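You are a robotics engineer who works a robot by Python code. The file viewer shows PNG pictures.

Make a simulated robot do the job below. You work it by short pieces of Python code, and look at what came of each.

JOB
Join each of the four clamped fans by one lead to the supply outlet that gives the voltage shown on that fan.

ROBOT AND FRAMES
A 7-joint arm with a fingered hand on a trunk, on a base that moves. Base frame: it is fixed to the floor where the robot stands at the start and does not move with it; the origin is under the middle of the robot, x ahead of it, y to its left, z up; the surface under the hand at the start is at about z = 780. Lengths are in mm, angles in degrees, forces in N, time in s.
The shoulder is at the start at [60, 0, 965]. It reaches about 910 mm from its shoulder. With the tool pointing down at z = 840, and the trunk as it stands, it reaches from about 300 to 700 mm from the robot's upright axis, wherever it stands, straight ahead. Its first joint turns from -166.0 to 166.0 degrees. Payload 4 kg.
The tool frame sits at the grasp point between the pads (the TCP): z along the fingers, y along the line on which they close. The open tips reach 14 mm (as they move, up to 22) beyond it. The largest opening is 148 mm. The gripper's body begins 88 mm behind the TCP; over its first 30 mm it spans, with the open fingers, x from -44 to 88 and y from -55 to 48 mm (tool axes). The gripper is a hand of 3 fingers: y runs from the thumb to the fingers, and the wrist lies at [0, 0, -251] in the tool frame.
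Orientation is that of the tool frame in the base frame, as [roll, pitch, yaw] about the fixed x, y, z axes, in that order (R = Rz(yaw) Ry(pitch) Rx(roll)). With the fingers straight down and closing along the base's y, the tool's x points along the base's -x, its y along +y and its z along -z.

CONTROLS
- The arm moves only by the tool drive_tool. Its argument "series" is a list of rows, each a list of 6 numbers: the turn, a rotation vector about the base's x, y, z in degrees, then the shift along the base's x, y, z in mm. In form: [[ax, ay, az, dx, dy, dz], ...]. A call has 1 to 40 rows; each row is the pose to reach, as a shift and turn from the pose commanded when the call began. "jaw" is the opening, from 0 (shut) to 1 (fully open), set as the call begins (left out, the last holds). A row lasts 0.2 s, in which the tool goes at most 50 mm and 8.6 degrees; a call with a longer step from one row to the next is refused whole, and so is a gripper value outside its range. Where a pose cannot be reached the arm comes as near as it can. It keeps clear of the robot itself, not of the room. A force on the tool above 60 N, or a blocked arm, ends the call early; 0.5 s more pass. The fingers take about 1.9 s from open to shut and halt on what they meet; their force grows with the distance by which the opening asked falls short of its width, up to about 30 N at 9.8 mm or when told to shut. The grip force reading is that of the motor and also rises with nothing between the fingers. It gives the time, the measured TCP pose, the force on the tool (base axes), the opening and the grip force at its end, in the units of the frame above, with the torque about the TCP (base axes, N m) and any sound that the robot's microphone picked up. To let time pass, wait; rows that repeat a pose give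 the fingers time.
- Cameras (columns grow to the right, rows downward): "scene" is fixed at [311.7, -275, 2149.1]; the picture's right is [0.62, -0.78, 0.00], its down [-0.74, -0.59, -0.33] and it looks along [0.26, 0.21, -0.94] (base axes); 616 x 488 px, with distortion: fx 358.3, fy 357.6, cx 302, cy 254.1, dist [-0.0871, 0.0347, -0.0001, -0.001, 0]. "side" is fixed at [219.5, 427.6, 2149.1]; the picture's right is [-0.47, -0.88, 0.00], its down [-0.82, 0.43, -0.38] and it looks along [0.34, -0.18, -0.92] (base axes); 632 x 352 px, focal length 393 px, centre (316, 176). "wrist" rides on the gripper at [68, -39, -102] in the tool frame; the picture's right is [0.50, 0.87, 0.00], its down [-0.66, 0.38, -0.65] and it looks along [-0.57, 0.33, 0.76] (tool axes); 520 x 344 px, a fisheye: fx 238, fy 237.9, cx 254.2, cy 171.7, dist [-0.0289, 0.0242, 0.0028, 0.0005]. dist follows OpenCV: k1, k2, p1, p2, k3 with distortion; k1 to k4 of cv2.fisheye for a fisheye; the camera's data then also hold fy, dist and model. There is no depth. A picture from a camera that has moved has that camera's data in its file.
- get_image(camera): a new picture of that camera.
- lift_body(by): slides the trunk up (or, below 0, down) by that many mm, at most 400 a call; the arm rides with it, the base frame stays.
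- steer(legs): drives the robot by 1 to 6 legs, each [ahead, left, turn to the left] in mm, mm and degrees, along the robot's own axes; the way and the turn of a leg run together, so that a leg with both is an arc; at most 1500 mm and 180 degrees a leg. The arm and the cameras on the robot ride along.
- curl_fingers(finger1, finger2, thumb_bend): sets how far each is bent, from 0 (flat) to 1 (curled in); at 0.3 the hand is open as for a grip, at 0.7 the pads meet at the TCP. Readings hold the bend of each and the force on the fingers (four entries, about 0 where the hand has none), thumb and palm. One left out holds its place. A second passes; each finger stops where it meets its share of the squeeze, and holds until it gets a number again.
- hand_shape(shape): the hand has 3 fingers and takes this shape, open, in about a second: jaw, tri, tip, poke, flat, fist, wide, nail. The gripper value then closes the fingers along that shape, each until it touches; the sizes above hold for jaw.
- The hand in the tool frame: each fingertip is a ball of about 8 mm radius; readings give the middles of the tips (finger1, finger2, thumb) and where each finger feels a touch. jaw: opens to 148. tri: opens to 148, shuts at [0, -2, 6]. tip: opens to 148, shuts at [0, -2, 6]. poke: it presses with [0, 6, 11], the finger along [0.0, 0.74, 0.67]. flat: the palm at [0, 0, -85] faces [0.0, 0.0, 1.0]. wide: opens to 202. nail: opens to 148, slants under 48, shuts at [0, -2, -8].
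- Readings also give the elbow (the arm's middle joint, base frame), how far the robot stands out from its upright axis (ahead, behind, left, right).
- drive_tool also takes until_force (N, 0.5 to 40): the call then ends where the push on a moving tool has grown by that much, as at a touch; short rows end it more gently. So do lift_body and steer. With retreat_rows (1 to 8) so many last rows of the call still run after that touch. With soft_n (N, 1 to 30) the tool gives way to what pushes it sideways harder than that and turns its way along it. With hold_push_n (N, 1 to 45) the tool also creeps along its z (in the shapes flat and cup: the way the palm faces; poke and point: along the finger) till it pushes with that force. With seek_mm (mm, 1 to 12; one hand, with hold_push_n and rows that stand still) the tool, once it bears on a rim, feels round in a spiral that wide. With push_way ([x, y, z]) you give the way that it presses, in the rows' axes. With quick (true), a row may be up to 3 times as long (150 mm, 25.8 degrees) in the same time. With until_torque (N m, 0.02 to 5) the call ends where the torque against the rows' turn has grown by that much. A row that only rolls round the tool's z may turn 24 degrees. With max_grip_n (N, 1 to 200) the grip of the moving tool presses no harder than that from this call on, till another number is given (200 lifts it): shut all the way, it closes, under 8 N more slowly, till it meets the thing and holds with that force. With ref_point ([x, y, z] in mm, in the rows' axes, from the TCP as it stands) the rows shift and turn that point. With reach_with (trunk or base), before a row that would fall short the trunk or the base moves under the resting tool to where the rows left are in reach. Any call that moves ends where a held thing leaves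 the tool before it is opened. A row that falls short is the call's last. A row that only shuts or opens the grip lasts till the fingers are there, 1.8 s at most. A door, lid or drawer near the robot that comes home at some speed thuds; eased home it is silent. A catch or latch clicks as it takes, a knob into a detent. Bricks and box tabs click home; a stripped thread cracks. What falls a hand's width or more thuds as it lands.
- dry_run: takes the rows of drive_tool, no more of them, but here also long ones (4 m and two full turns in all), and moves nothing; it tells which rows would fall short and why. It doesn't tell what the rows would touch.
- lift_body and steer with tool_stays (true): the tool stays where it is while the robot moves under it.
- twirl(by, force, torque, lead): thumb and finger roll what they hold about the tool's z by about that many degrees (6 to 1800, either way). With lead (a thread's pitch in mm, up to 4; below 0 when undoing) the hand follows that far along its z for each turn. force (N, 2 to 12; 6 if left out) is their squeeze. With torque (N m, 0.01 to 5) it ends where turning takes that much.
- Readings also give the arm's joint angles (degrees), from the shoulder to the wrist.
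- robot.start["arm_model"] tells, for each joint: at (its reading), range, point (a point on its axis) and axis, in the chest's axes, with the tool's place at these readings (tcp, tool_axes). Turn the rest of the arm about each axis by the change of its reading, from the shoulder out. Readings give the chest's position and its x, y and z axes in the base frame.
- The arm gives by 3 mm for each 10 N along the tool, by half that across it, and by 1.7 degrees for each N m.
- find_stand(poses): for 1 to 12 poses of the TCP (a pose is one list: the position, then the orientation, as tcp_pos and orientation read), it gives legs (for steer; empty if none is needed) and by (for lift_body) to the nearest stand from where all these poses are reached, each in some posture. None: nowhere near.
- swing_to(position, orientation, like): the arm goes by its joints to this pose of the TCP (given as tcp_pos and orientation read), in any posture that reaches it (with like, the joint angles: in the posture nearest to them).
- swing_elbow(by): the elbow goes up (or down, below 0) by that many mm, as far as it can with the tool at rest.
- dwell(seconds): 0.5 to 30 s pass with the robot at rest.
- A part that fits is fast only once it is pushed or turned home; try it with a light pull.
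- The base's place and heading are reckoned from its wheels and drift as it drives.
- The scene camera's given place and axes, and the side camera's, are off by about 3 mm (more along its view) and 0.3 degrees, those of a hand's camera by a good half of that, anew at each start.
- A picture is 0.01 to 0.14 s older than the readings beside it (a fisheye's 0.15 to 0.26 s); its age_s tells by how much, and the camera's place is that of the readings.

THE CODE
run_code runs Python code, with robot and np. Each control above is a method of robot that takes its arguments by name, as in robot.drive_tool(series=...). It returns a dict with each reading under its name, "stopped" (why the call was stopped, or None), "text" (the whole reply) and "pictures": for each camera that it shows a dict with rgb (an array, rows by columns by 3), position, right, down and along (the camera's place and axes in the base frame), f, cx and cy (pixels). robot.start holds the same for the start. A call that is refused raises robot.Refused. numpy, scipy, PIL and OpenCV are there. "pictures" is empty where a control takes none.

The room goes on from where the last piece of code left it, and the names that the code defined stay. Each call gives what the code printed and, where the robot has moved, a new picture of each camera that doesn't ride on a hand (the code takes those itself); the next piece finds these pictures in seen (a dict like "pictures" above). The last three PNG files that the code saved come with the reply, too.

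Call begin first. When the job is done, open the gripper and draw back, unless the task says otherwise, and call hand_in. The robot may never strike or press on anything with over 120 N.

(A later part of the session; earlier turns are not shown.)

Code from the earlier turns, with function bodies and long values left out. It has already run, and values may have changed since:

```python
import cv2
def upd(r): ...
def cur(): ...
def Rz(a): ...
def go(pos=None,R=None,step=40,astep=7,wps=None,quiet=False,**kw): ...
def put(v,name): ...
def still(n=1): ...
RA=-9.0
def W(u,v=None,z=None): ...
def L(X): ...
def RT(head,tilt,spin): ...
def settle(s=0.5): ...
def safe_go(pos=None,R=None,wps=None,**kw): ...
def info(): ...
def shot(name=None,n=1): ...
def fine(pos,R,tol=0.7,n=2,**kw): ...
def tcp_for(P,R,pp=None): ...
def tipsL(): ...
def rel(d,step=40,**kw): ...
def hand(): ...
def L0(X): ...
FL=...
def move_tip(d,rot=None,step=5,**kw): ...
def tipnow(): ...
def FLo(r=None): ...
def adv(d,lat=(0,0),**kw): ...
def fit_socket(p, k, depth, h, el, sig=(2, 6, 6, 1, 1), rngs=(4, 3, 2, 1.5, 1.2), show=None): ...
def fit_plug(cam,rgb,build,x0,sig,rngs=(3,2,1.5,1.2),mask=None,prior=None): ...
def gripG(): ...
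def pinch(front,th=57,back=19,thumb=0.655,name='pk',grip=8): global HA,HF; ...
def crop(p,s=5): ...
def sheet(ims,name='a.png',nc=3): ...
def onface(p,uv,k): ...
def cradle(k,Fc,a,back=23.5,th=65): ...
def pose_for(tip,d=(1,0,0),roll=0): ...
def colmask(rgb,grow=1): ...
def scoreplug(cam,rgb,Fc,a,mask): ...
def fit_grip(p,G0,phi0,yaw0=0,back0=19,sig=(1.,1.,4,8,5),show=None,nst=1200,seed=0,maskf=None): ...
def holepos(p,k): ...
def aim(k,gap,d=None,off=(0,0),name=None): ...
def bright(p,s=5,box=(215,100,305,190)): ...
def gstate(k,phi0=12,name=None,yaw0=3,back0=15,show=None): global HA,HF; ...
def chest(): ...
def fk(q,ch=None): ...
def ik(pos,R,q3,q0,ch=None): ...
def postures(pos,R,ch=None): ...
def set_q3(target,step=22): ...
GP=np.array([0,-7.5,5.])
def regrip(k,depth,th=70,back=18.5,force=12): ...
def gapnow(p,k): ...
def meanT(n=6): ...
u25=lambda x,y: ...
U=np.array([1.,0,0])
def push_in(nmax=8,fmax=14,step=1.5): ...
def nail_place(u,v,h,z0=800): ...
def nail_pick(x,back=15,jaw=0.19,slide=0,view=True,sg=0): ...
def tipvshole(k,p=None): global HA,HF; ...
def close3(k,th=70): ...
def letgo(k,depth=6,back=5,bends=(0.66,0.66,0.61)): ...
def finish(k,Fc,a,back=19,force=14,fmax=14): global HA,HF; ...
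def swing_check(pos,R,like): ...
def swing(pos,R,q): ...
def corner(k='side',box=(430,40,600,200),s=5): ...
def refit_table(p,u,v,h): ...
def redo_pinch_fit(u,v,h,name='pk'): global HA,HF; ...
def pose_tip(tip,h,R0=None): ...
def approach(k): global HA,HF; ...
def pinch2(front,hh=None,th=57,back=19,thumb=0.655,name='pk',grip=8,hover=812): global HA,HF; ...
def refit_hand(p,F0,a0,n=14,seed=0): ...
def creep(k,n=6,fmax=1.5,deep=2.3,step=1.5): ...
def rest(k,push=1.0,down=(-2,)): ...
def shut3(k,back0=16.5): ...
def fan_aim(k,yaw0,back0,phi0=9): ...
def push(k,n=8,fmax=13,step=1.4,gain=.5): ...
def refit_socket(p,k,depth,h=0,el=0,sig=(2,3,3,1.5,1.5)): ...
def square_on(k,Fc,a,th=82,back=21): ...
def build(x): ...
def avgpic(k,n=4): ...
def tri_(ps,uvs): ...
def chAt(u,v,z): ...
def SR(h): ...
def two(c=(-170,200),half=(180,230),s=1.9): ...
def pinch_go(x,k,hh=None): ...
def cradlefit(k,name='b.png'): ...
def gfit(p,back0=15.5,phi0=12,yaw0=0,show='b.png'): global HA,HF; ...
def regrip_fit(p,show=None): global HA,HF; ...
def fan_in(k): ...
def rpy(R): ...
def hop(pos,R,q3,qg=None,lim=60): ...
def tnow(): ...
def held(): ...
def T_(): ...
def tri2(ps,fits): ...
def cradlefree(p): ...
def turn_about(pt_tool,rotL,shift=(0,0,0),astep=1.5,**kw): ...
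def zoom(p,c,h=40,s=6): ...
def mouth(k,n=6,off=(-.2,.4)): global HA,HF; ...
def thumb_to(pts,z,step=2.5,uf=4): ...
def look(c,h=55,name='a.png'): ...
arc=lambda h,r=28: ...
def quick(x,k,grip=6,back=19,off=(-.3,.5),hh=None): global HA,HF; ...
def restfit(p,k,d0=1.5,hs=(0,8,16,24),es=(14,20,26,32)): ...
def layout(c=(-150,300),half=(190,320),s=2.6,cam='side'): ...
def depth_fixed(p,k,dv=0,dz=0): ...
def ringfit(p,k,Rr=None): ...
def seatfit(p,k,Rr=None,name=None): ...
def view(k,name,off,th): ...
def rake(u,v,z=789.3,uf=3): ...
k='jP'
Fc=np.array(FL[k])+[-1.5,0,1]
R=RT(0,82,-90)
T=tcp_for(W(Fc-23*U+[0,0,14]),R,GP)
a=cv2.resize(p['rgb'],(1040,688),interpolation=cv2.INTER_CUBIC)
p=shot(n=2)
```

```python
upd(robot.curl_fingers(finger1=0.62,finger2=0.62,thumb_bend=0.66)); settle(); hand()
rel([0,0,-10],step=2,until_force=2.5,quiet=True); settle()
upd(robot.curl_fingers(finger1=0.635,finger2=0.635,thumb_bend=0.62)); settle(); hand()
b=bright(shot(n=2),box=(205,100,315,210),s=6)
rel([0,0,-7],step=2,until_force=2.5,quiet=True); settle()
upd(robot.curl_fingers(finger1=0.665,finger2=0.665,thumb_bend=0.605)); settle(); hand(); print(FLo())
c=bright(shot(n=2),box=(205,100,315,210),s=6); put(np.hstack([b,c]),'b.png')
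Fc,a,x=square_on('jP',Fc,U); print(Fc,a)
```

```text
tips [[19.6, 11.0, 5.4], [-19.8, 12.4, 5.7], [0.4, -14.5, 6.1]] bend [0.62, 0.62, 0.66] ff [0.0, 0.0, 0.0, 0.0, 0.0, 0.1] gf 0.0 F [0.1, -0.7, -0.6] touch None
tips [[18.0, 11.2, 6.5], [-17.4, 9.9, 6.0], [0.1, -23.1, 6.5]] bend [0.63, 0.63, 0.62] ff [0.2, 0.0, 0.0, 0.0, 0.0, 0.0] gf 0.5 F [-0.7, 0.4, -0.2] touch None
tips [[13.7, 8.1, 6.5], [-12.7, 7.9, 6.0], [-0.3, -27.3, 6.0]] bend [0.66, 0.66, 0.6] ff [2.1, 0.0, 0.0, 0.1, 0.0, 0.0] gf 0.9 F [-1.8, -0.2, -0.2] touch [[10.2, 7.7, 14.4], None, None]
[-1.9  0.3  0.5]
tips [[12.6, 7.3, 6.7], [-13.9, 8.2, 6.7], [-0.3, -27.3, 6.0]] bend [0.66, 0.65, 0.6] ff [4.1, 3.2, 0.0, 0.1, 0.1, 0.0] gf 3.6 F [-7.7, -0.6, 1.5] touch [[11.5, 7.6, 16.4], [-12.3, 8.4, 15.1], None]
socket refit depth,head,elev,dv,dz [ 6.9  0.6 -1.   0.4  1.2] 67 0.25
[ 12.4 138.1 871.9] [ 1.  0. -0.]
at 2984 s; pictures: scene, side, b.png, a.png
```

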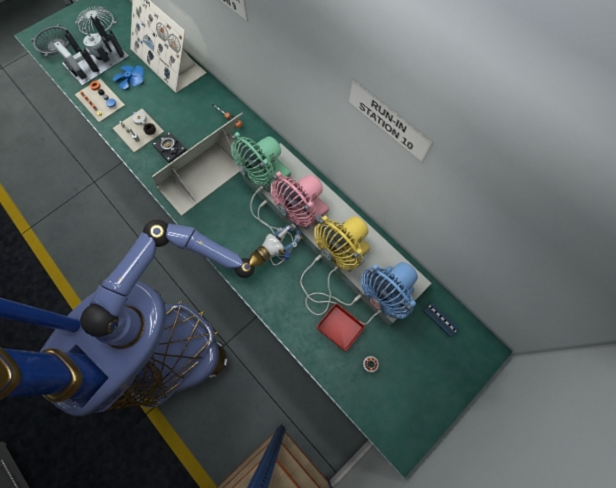

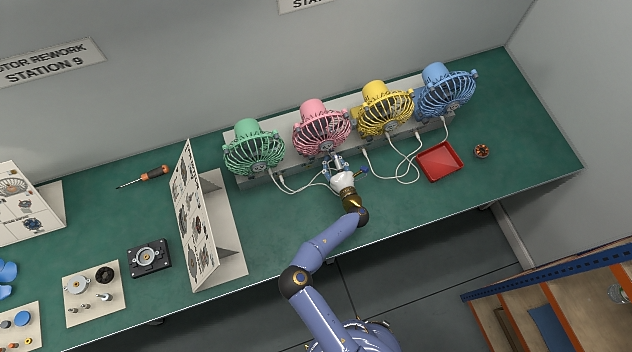

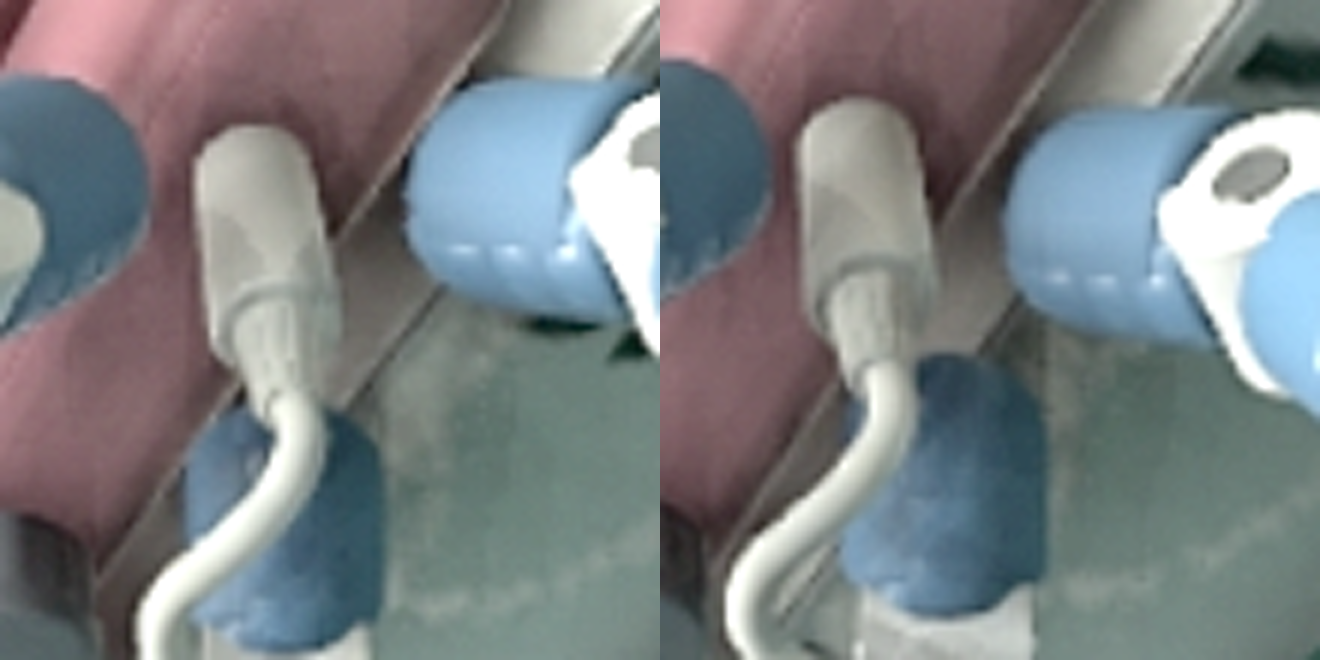

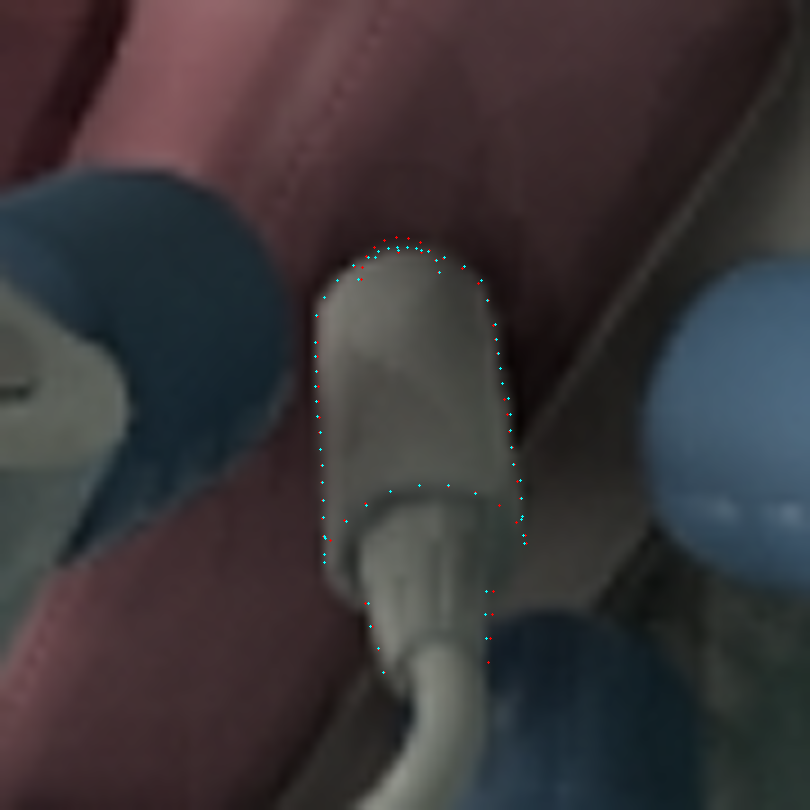

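```python
print(tipsL(),FLo()); info()
rel([-4.5,0,0],step=1.5,quiet=True); settle(); hand(); print(tipsL(),FLo())
p=shot('jp2',n=4); Fc,a,x=refit_socket(p,'jP',8); print(Fc,a)
```

```text
[[-10.5 124.2 857.2]
 [-10.6 150.7 856.4]
 [ -6.3 137.  891.6]] [-6.9 -1.1  1.2]
L tcp [-16.1 136.8 865.4] elbow [-417.4  398.9 1021.7] wrist [-264.6  137.   900.8] q [-16.4, 85.1, -67.6, 93.0, -2.6, -65.4, -111.0] base [-13.5, 348.9, -0.4]
tips [[13.8, 7.8, 6.1], [-14.5, 8.0, 5.9], [-0.3, -27.3, 6.0]] bend [0.66, 0.66, 0.6] ff [0.1, 0.1, 0.1, 0.1, 0.0, 0.0] gf 0.0 F [-0.9, -0.2, -0.2] touch None
[[-15.1 124.9 856. ]
 [-15.3 153.2 855.9]
 [-10.2 138.9 890.8]] [ 0.2  0.2 -0.1]
socket refit depth,head,elev,dv,dz [ 6.1  0.4 -1.2  0.4  1.6] 67 0.26
[ 11.6 138.1 872.3] [ 1.  0. -0.]
at 2986 s; pictures: scene, side, a.png
```

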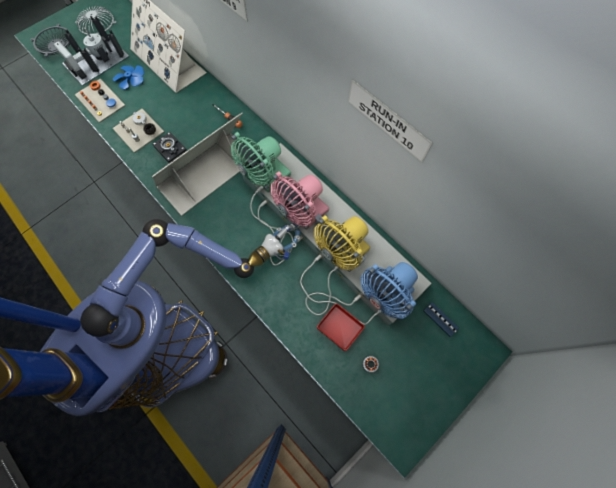

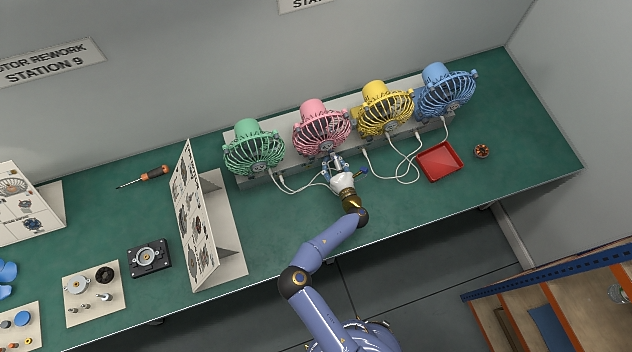

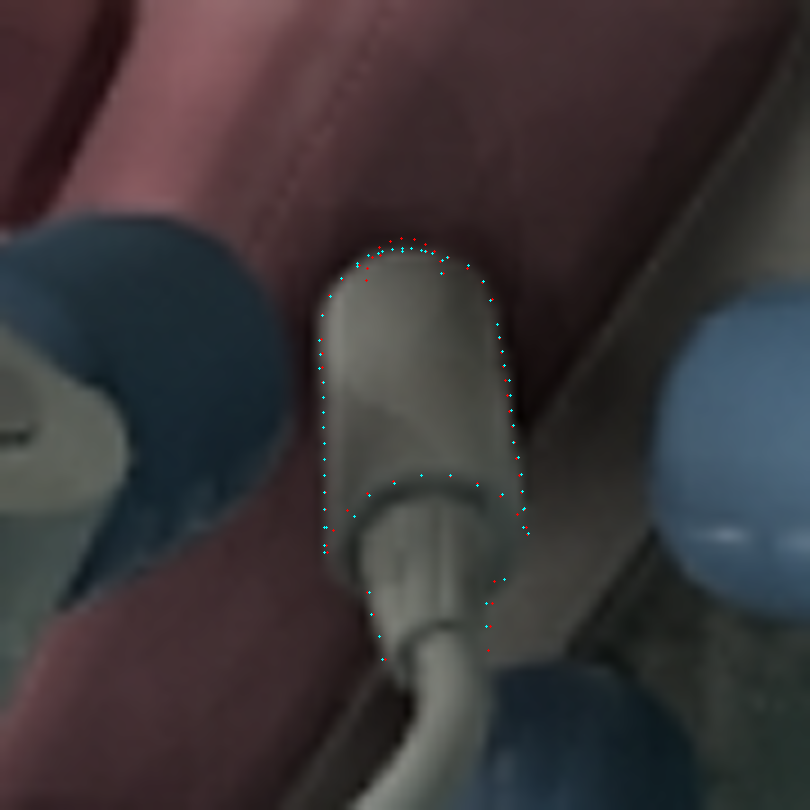

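```python
R=RT(0,77,-90); T=tcp_for(W(Fc-23*U),R,GP); go(T,R,step=2,astep=1.5,quiet=True,until_force=3); fine(T,R); settle(); print(tipsL().ravel(),FLo())
upd(robot.drive_tool(series=still(6),jaw=0,max_grip_n=5)); settle(); hand(); print(FLo())
upd(robot.drive_tool(series=still(4),jaw=0,max_grip_n=14)); settle(); hand(); print(FLo(),tipsL().ravel())
pp,R=cur(); HF=R.T@(W(Fc)-pp); HA=R.T@Rz(RA)@U
g0=shot(n=3); put(bright(g0,box=(205,100,315,210),s=6),'a.png')
```

```text
[-12.8 125.  856.7 -13.2 153.3 856.6  -5.3 139.1 891. ] [0.2 0.1 0. ]
tips [[6.0, 3.9, 6.3], [-7.3, 4.4, 6.4], [0.3, -18.2, 5.7]] bend [0.7, 0.7, 0.65] ff [4.7, 4.4, 0.0, 0.0, 6.7, 0.1] gf 5.7 F [1.4, -0.4, 1.9] touch [[1.5, 0.1, 5.8], [-2.1, 1.4, 5.6], [-0.8, -12.6, 6.9]]
[ 1.1 -0.6  1.8]
tips [[6.1, 3.0, 5.0], [-5.9, 4.5, 6.0], [0.3, -18.2, 5.7]] bend [0.71, 0.7, 0.65] ff [12.4, 12.1, 0.0, 0.0, 14.7, 0.0] gf 13.8 F [2.3, -0.1, 3.5] touch [[2.0, 1.5, 5.7], [-2.3, 1.0, 4.7], [-0.2, -12.3, 7.1]]
[ 2.2 -0.5  2.4] [-11.6 131.4 861.8 -10.9 143.4 860.1  -6.3 137.2 882.3]
at 2992 s; pictures: scene, side, a.png
```

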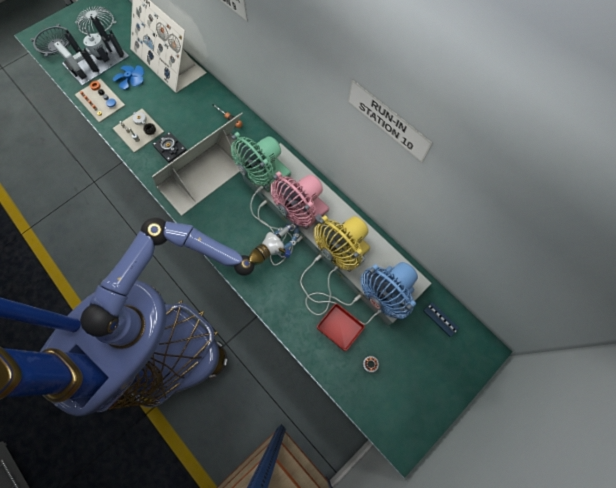

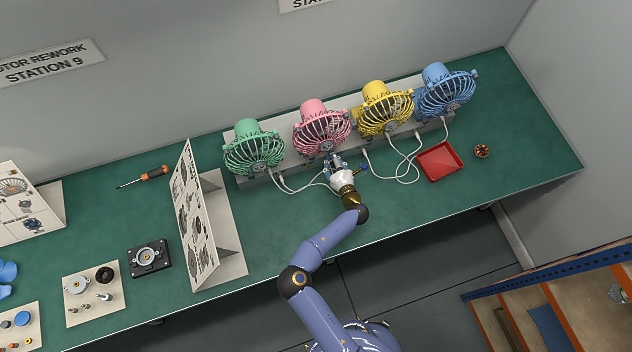

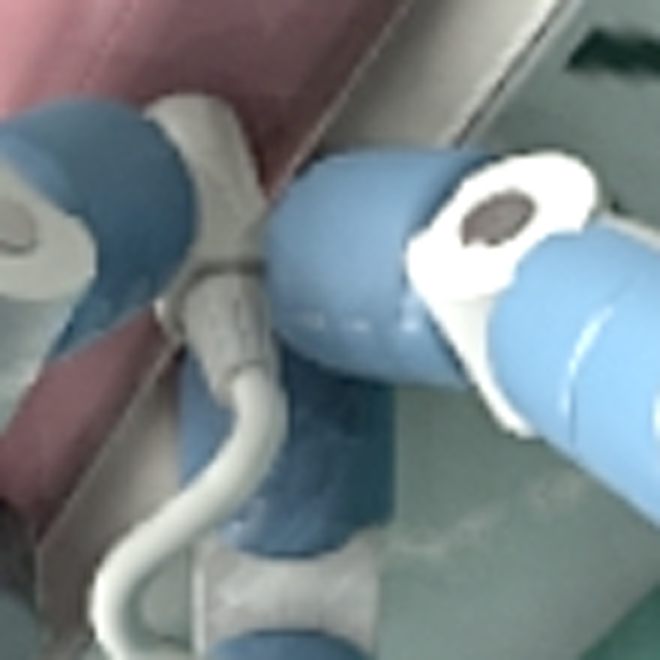

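```python
def plog(step,n,fmax):
    for i in range(n):
        F=FLo(); v=Rz(RA)@np.array([step,np.clip(F[1]*.15,-.4,.4),np.clip((F[2]-1)*.15,-.4,.4)]); row=[0,0,0]+[float(x) for x in v]
        r=upd(robot.drive_tool(series=[row]*4))
        snd=[l for l in r['text'].split('\n') if 'sound' in l or 'heard' in l or 'snap' in l]
        print('tcp',L(cur()[0]),'tips u',tipsL()[:,0],'F',FLo(),'touch z',[None if t is None else t[2] for t in r['touch']] if r.get('touch') else None,r['stopped'] or '',snd or '')
        if snd or abs(FLo()[0])>fmax: break
print(L(cur()[0])); plog(1.2,10,13)
g1=shot(n=3); put(np.hstack([bright(g,box=(205,60,315,210),s=6) for g in (g0,g1)]),'a.png')
```

```text
[-15.8 137.5 865.8]
tcp [-15.7 137.5 866. ] tips u [-11.5 -10.8  -6.2] F [ 0.6 -0.4  1.9] touch z [5.3, 5.6, 7.1]  
tcp [-15.4 137.1 866.3] tips u [-11.2 -10.6  -5.9] F [-1.2  0.6  2.1] touch z [5.5, 5.0, 7.4]  
tcp [-16.3 137.8 867.3] tips u [-11.2 -11.4  -7.3] F [-5.7  1.   2.2] touch z [5.2, 4.6, 6.6]  
tcp [-15.9 138.  867.4] tips u [-10.8 -11.   -6.9] F [-8.3  0.5  1.7] touch z [4.8, 5.1, 7.8]  
tcp [-16.1 138.6 867.3] tips u [-11.  -11.2  -7.2] F [-9.8  0.1  1.2] touch z [5.0, 4.9, 6.6]  
tcp [-15.7 138.6 867.2] tips u [-10.6 -10.8  -7. ] F [-12.3   0.3   1.5] touch z [4.9, 5.3, 6.0]  
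tcp [-14.9 138.2 867.7] tips u [-10.4 -11.   -6.2] F [-15.3   0.9   1.7] touch z [5.2, 4.6, 6.2]
at 2998 s; pictures: scene, side, a.png
```

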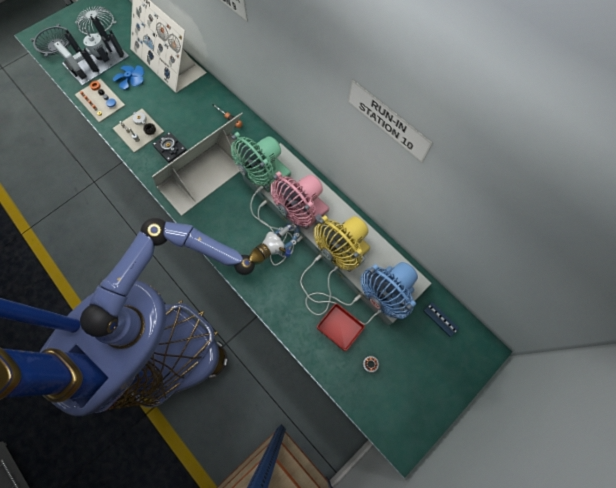

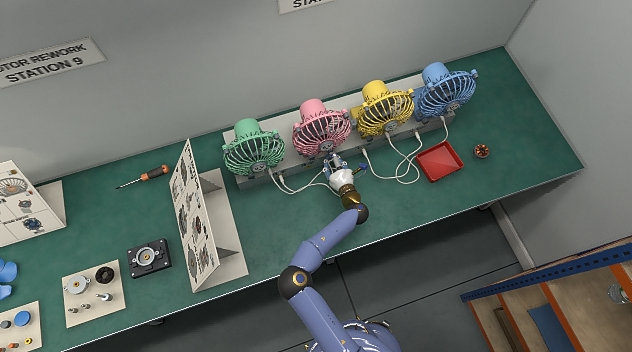

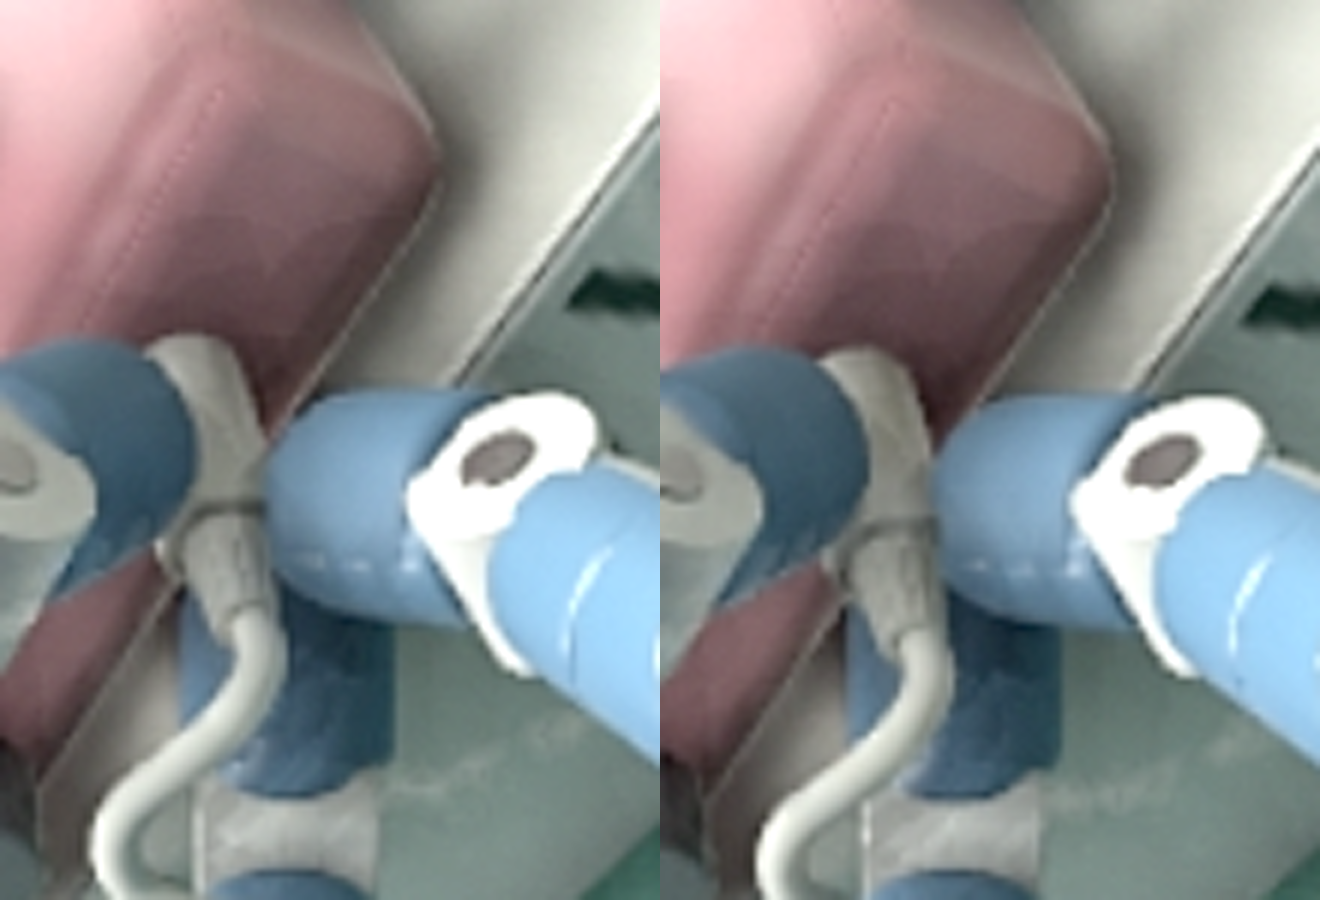

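```python
for i in range(6):
    F=FLo()
    if -F[0]<3: break
    plog(-min(2.0,-F[0]*.4),1,99)
print('pull'); plog(-0.8,7,4.5)
g2=shot(n=3); put(np.hstack([bright(g,box=(205,60,315,210),s=6) for g in (g0,g2)]),'a.png')
```

```text
tcp [-15.3 138.3 867.8] tips u [-10.8  -9.9  -6.6] F [-10.   -0.1   0.9] touch z [5.1, 4.9, 5.5]  
tcp [-15.5 138.3 867. ] tips u [-11.3 -10.1  -6.8] F [-7.  -0.7  1. ] touch z [5.1, 4.2, 6.4]  
tcp [-16.1 138.7 866.9] tips u [-11.8 -11.3  -6.7] F [-1.6 -1.7  1. ] touch z [5.0, 4.7, 6.6]  
pull
tcp [-16.3 139.  866.3] tips u [-12.1 -11.5  -6.9] F [-1.8 -2.3  0.7] touch z [4.9, 5.1, 7.3]  
tcp [-16.7 139.2 866.2] tips u [-12.4 -11.9  -7.3] F [ 0.8 -1.8  1.2] touch z [5.0, 5.2, 7.5]  
tcp [-16.8 138.9 866.2] tips u [-12.6 -12.   -7.4] F [ 1.3 -0.6  1.5] touch z [5.8, 4.8, 7.3]  
tcp [-17.1 138.4 867.5] tips u [-12.5 -12.2  -7.7] F [ 3.4 -0.8  1.7] touch z [5.3, 4.4, 6.5]  
tcp [-17.3 138.8 867.4] tips u [-12.8 -12.5  -8.5] F [ 5.3 -1.3  1.8] touch z [5.3, 5.0, 6.1]
at 3006 s; pictures: scene, side, a.png
```

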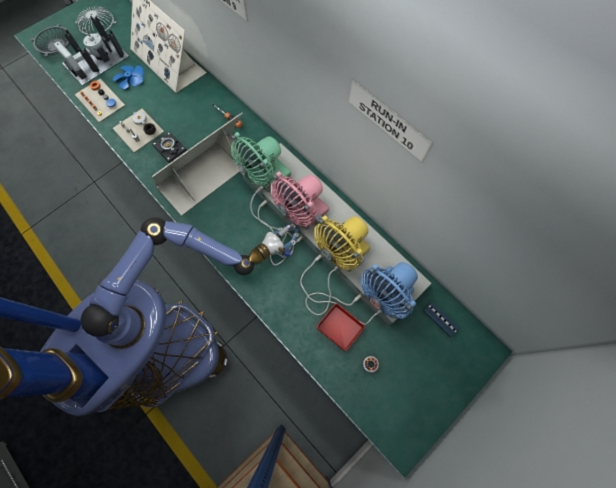

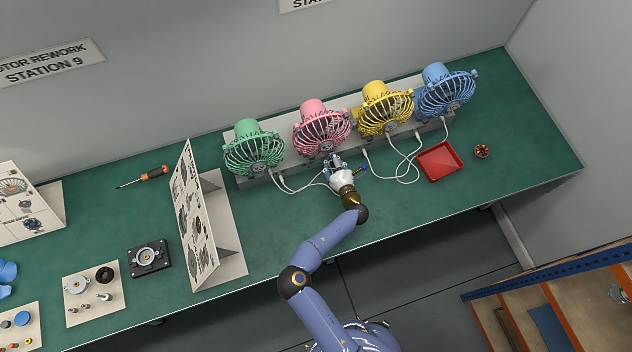

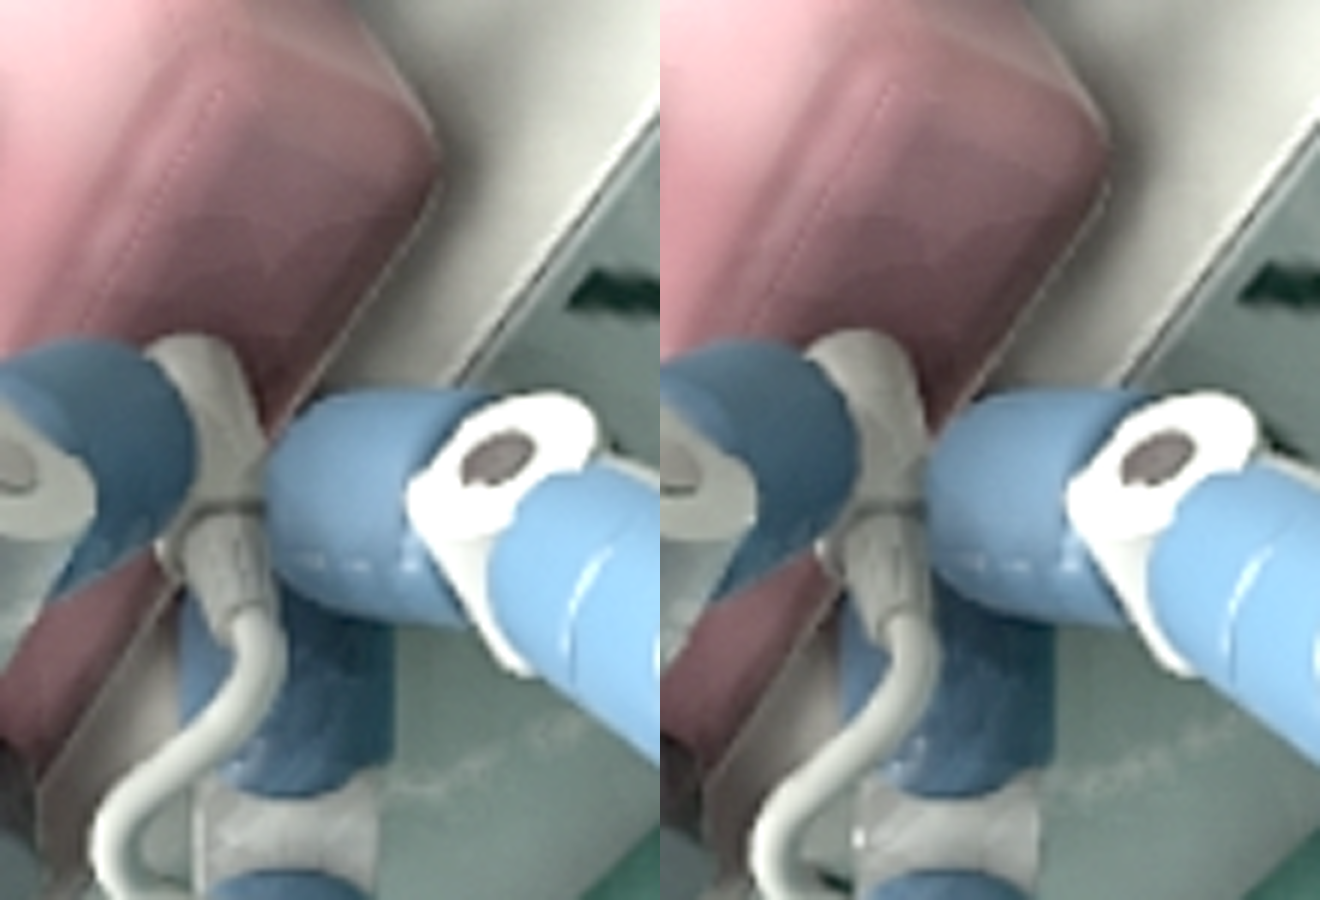

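```python
u0=L(cur()[0])[0]
for i in range(10):
    plog(-0.8,1,99)
    if u0-L(cur()[0])[0]>3.5 or FLo()[0]>12: break
g3=shot(n=3); put(np.hstack([bright(g,box=(205,60,315,210),s=6) for g in (g0,g3)]),'a.png'); hand()
```

```text
tcp [-17.5 138.1 867.4] tips u [-13.  -12.7  -8.7] F [ 6.7 -0.1  1.8] touch z [5.0, 5.2, 6.8]  
tcp [-17.6 138.6 867.3] tips u [-13.1 -12.8  -8.7] F [ 8.  -0.2  1.4] touch z [5.0, 4.7, 6.8]  
tcp [-18.  138.4 867.7] tips u [-13.4 -13.2  -9.1] F [ 7.7 -0.2  0.9] touch z [5.5, 5.0, 7.4]  
tcp [-18.  138.4 867.7] tips u [-13.4 -13.2  -9.1] F [ 8.  -0.2  1. ] touch z [4.8, 5.2, 6.8]  
tcp [-19.9 137.7 866.7] tips u [-15.4 -15.1 -11. ] F [ 8.4 -0.1  1.6] touch z [5.4, 5.4, 6.5]  
tcp [-19.9 137.7 866.7] tips u [-15.3 -15.1 -11. ] F [ 8.  -0.2  1.8] touch z [5.3, 5.6, 6.8]  
tcp [-24.2 139.2 867.6] tips u [-19.7 -20.  -15.3] F [2.  0.1 1.3] touch z [5.3, 5.7, 6.8]  ['heard: pop']
tips [[6.2, 2.1, 5.1], [-5.7, 3.9, 5.1], [0.6, -17.0, 5.3]] bend [0.71, 0.71, 0.65] ff [12.9, 12.9, 0.0, 0.0, 13.8, 0.0] gf 14.2 F [0.0, 0.1, 1.7] touch [[1.8, 0.3, 5.3], [-1.4, 1.5, 5.7], [0.9, -13.2, 6.8]]
at 3012 s; pictures: scene, side, a.png
```

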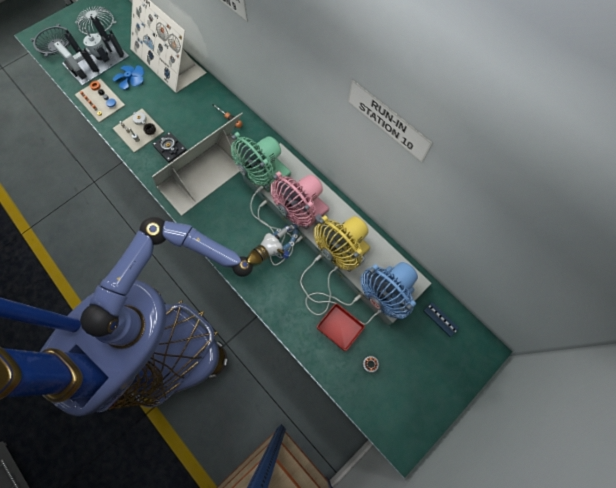

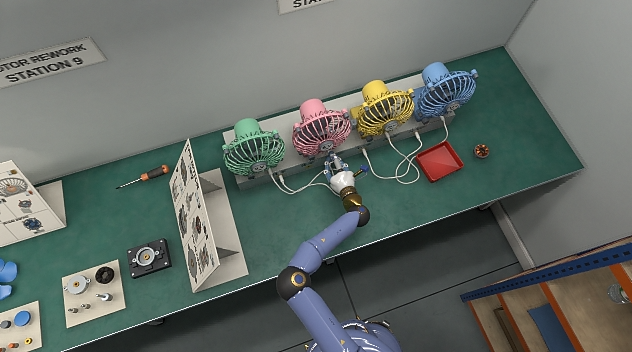

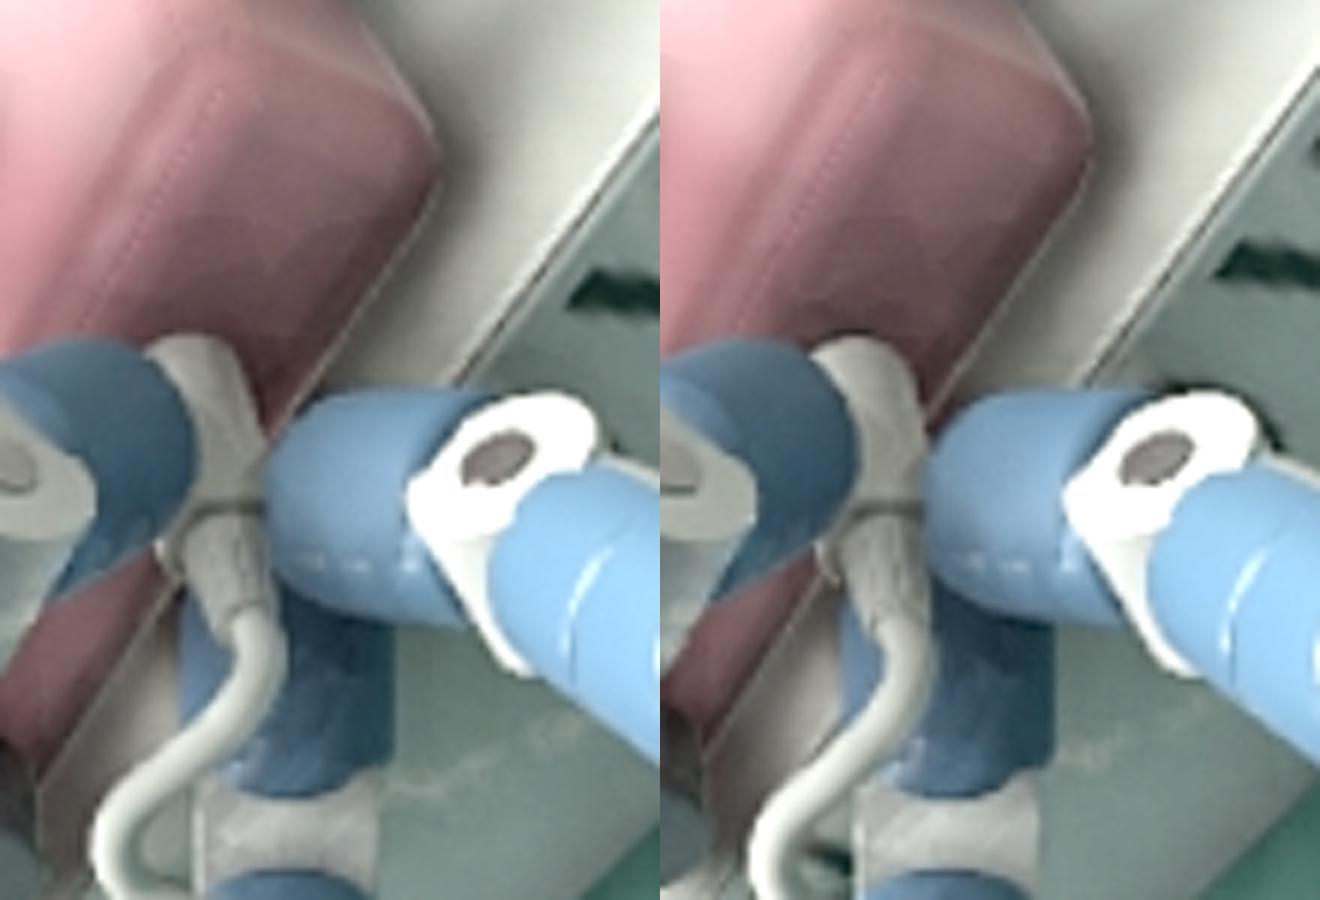

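```python
plog(1.2,14,14)
g4=shot(n=3); put(np.hstack([bright(g,box=(205,60,315,210),s=6) for g in (g1,g4)]),'a.png'); hand()
```

```text
tcp [-23.8 139.3 867.8] tips u [-19.2 -19.7 -14.1] F [-2.4 -0.4  0.7] touch z [4.9, 5.2, 6.4]  
tcp [-22.9 138.1 868.1] tips u [-18.3 -18.8 -13.2] F [-3.1 -0.1  1.3] touch z [3.9, 4.5, 7.1]  
tcp [-23.  138.3 867.7] tips u [-18.5 -18.9 -13.3] F [-3.6 -0.5  1.5] touch z [5.2, 5.1, 6.8]  
tcp [-21.7 138.3 868.7] tips u [-17.2 -17.6 -12. ] F [-4.8 -0.4  1.5] touch z [5.7, 5.5, 7.0]  
tcp [-21.9 137.7 867.6] tips u [-17.4 -17.8 -12.2] F [-6.4 -0.2  1.1] touch z [4.9, 4.7, 6.7]  
tcp [-20.1 138.4 869.1] tips u [-15.6 -16.  -10.4] F [-7.6 -0.2  0.7] touch z [5.4, 5.5, 6.4]  
tcp [-20.2 138.1 868.5] tips u [-16.3 -16.  -10.5] F [-10.1  -0.4   1.1] touch z [5.0, 5.0, 7.5]  
tcp [-19.9 138.  868.8] tips u [-16.1 -15.8 -10.3] F [-10.1  -0.2   0.9] touch z [4.4, 5.0, 6.0]  
tcp [-17.1 138.5 869.3] tips u [-13.3 -13.   -7.4] F [-9.4 -0.2  0.4] touch z [5.4, 5.2, 6.4]  
tcp [-15.4 137.6 868. ] tips u [-11.6 -11.3  -5.7] F [-8.6 -0.3  1.1] touch z [5.1, 4.9, 6.2]  ['heard: snap']
tips [[6.1, 4.1, 4.8], [-5.7, 3.9, 5.1], [-0.2, -17.5, 6.0]] bend [0.71, 0.71, 0.65] ff [15.9, 15.8, 0.0, 0.1, 15.2, 0.1] gf 14.4 F [-8.4, 1.1, 1.0] touch [[2.3, 1.3, 5.1], [-2.0, 2.2, 4.9], [0.2, -12.8, 6.2]]
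at 3021 s; pictures: scene, side, a.png
```

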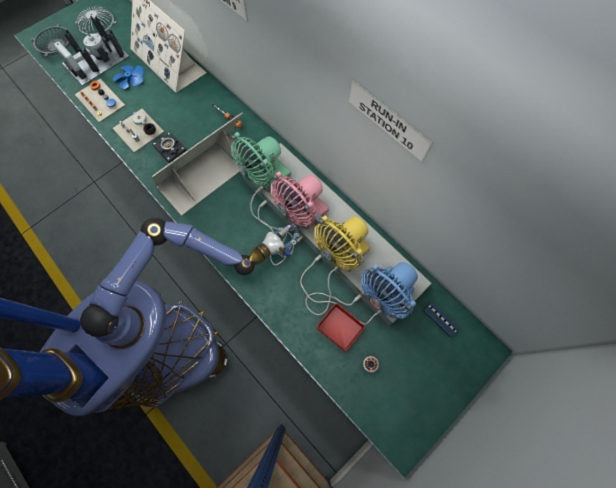

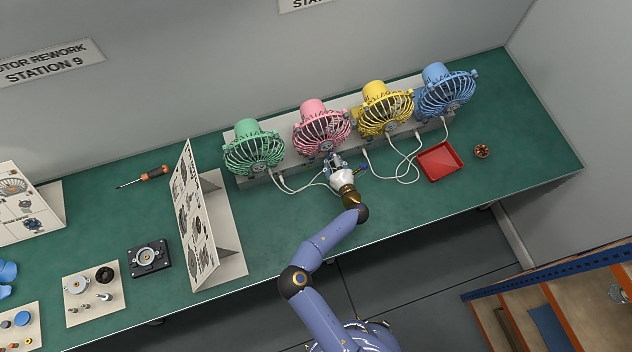

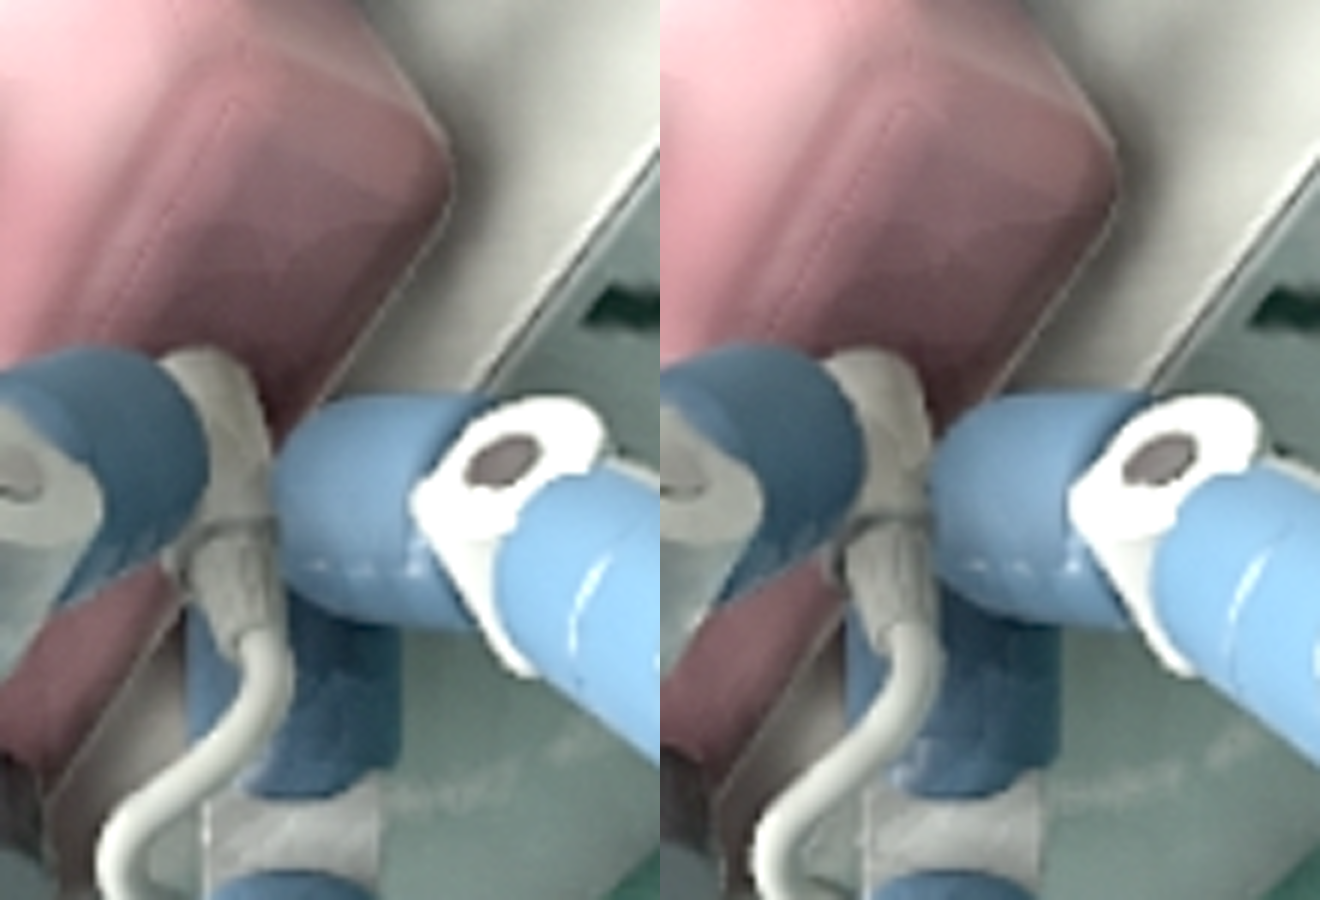

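```python
plog(1.2,4,13)
Fc,a,x=letgo('jP',9,back=5,bends=(0.665,0.665,0.61))
upd(robot.curl_fingers(finger1=0.60,finger2=0.50,thumb_bend=0.61)); settle(); hand()
p=shot(n=2); put(cv2.resize(p['rgb'],(1300,860),interpolation=cv2.INTER_CUBIC),'b.png')
```

```text
tcp [-15.2 137.5 868.1] tips u [-11.4 -11.1  -5.5] F [-10.7   0.3   0.3] touch z [4.6, 4.8, 5.6]  
tcp [-16.2 136.8 867.4] tips u [-12.4 -13.1  -7.3] F [-13.6   1.    0.1] touch z [5.1, 4.6, 6.0]  
tip [ 20.2 137.7 873.5] F [-7.7  0.2  1.4] tips [  6.3   4.6   5.2  -6.    4.7   4.8  -0.9 -17.1   5.9] ff [16.1 16.1 15.9]  
tip [ 20.6 138.1 874.9] F [-2.7 -0.9  0.5] tips [  6.3   4.6   5.2  -6.    4.7   4.8  -0.9 -17.1   5.9] ff [15.4 15.1 15.4]  
tips [[12.8, 7.8, 6.4], [-13.4, 7.9, 6.3], [-0.6, -25.5, 5.8]] bend [0.66, 0.66, 0.61] ff [0.0, 0.0, 0.0, 0.0, 0.0, 0.0] gf 0.0 F [0.5, 0.9, 0.2] touch None
socket fit depth,head,elev,dv,dz [8.0, -0.2, -1.7, 0.6, 1.2] 56 0.23
tips [[22.7, 12.6, 5.5], [-38.1, 21.5, 5.4], [-0.6, -25.5, 5.8]] bend [0.6, 0.5, 0.61] ff [0.0, 0.0, 0.0, 0.0, 0.0, 0.0] gf 0.0 F [0.2, 1.1, 0.8] touch None
at 3029 s; pictures: scene, side, a.png, b.png
```

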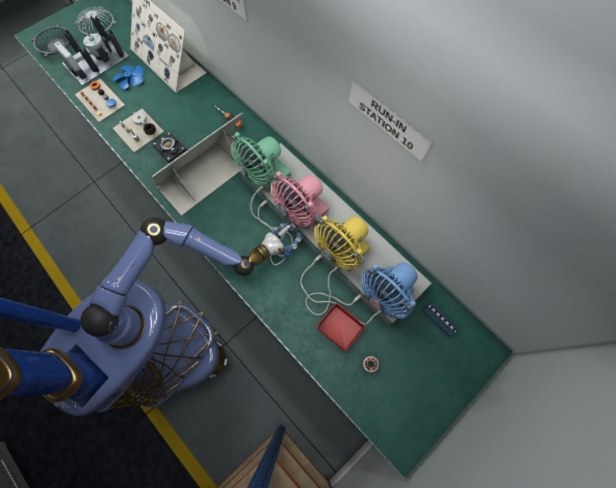

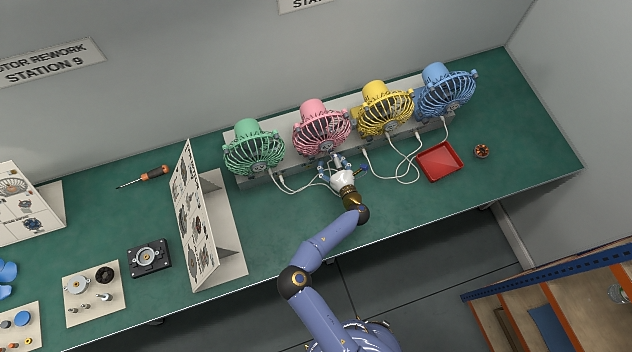

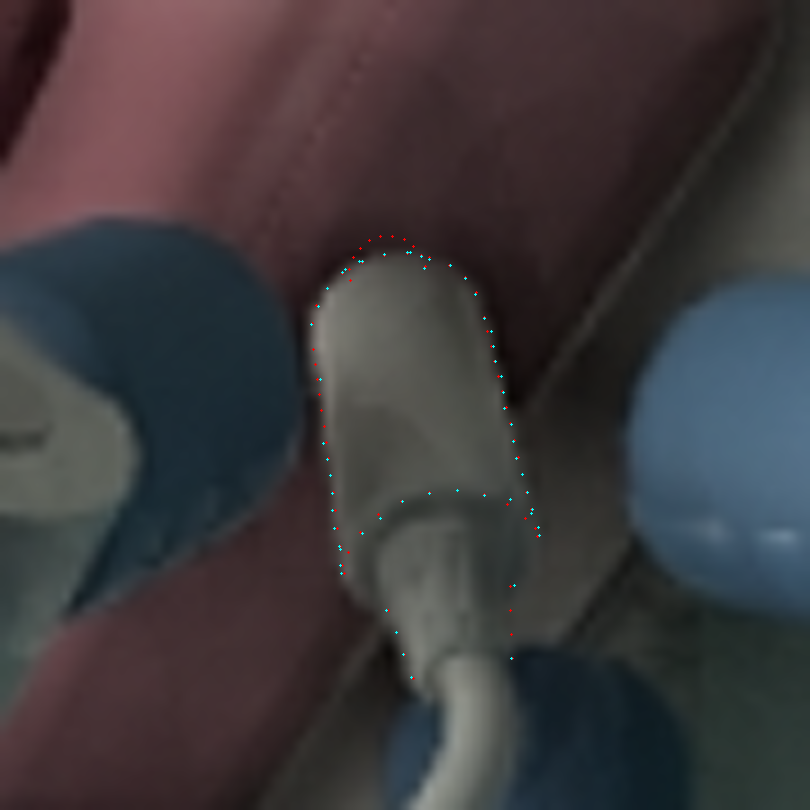

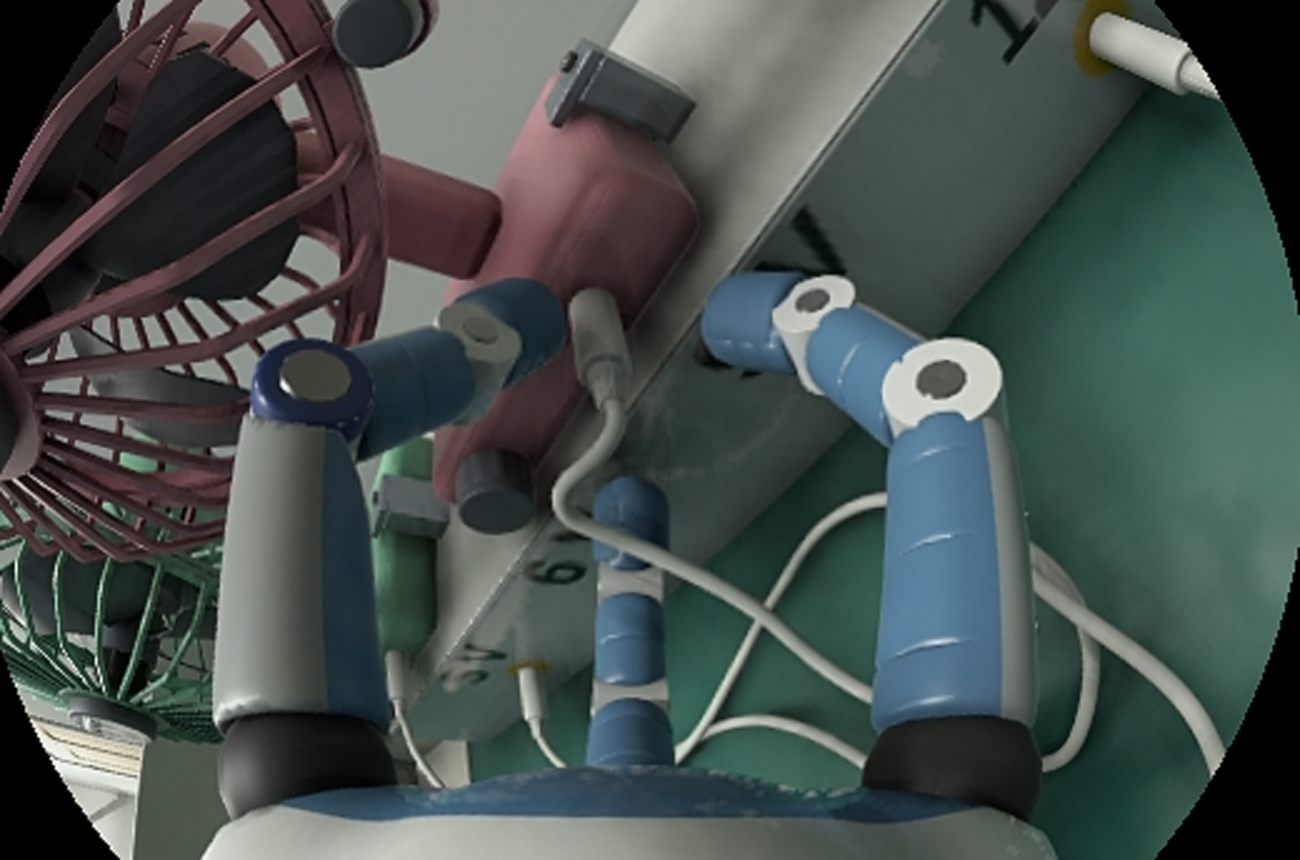

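```python
upd(robot.curl_fingers(finger1=0.55,finger2=0.47,thumb_bend=0.62))
r=rel([-10,0,12],step=3,until_force=2.5); r=rel([-55,0,12],step=4,until_force=2.5); settle(); print(FLo())
p=shot(n=2); put(cv2.resize(p['rgb'],(1040,688),interpolation=cv2.INTER_CUBIC),'b.png')
assert not r['stopped']
r=rel([-30,0,25],step=5,until_force=2.5); assert not r['stopped']
R=RT(0,70,-90); r=go(wps=[(W(-125,330,905),R),(W(-110,330,865),R)],step=10,astep=3,until_force=2.5); settle(); info()
p=shot(n=2); put(cv2.resize(p['rgb'],(1300,860),interpolation=cv2.INTER_CUBIC),'a.png')
```

```text
t 3031.1 pos [723.8, 94.0, 879.8] ori [-102.7, 0.1, -98.4] F [0.3, 0.7, 0.5] w 36.4 gf 0.0 stop: None
t 3034.5 pos [668.1, 104.0, 891.9] ori [-102.7, 0.1, -98.4] F [-1.0, -0.3, -0.4] w 36.4 gf 0.1 stop: None
[-0.  -0.7  0.2]
t 3037.0 pos [638.1, 107.1, 916.0] ori [-102.7, 0.1, -98.4] F [0.7, 0.3, 0.4] w 36.4 gf 0.0 stop: None
t 3046.8 pos [674.5, 295.9, 864.6] ori [-110.3, 0.0, -98.4] F [-0.4, -0.1, -0.3] w 36.4 gf 0.2 stop: None
L tcp [-108.9  329.9  864.8] elbow [-542.   553.2 1080.9] wrist [-344.3  329.3  951.9] q [-51.6, 75.0, -70.4, 118.9, -11.6, -51.4, -105.2] base [-13.4, 348.9, -0.4]
at 3047 s; pictures: scene, side, b.png, a.png
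```

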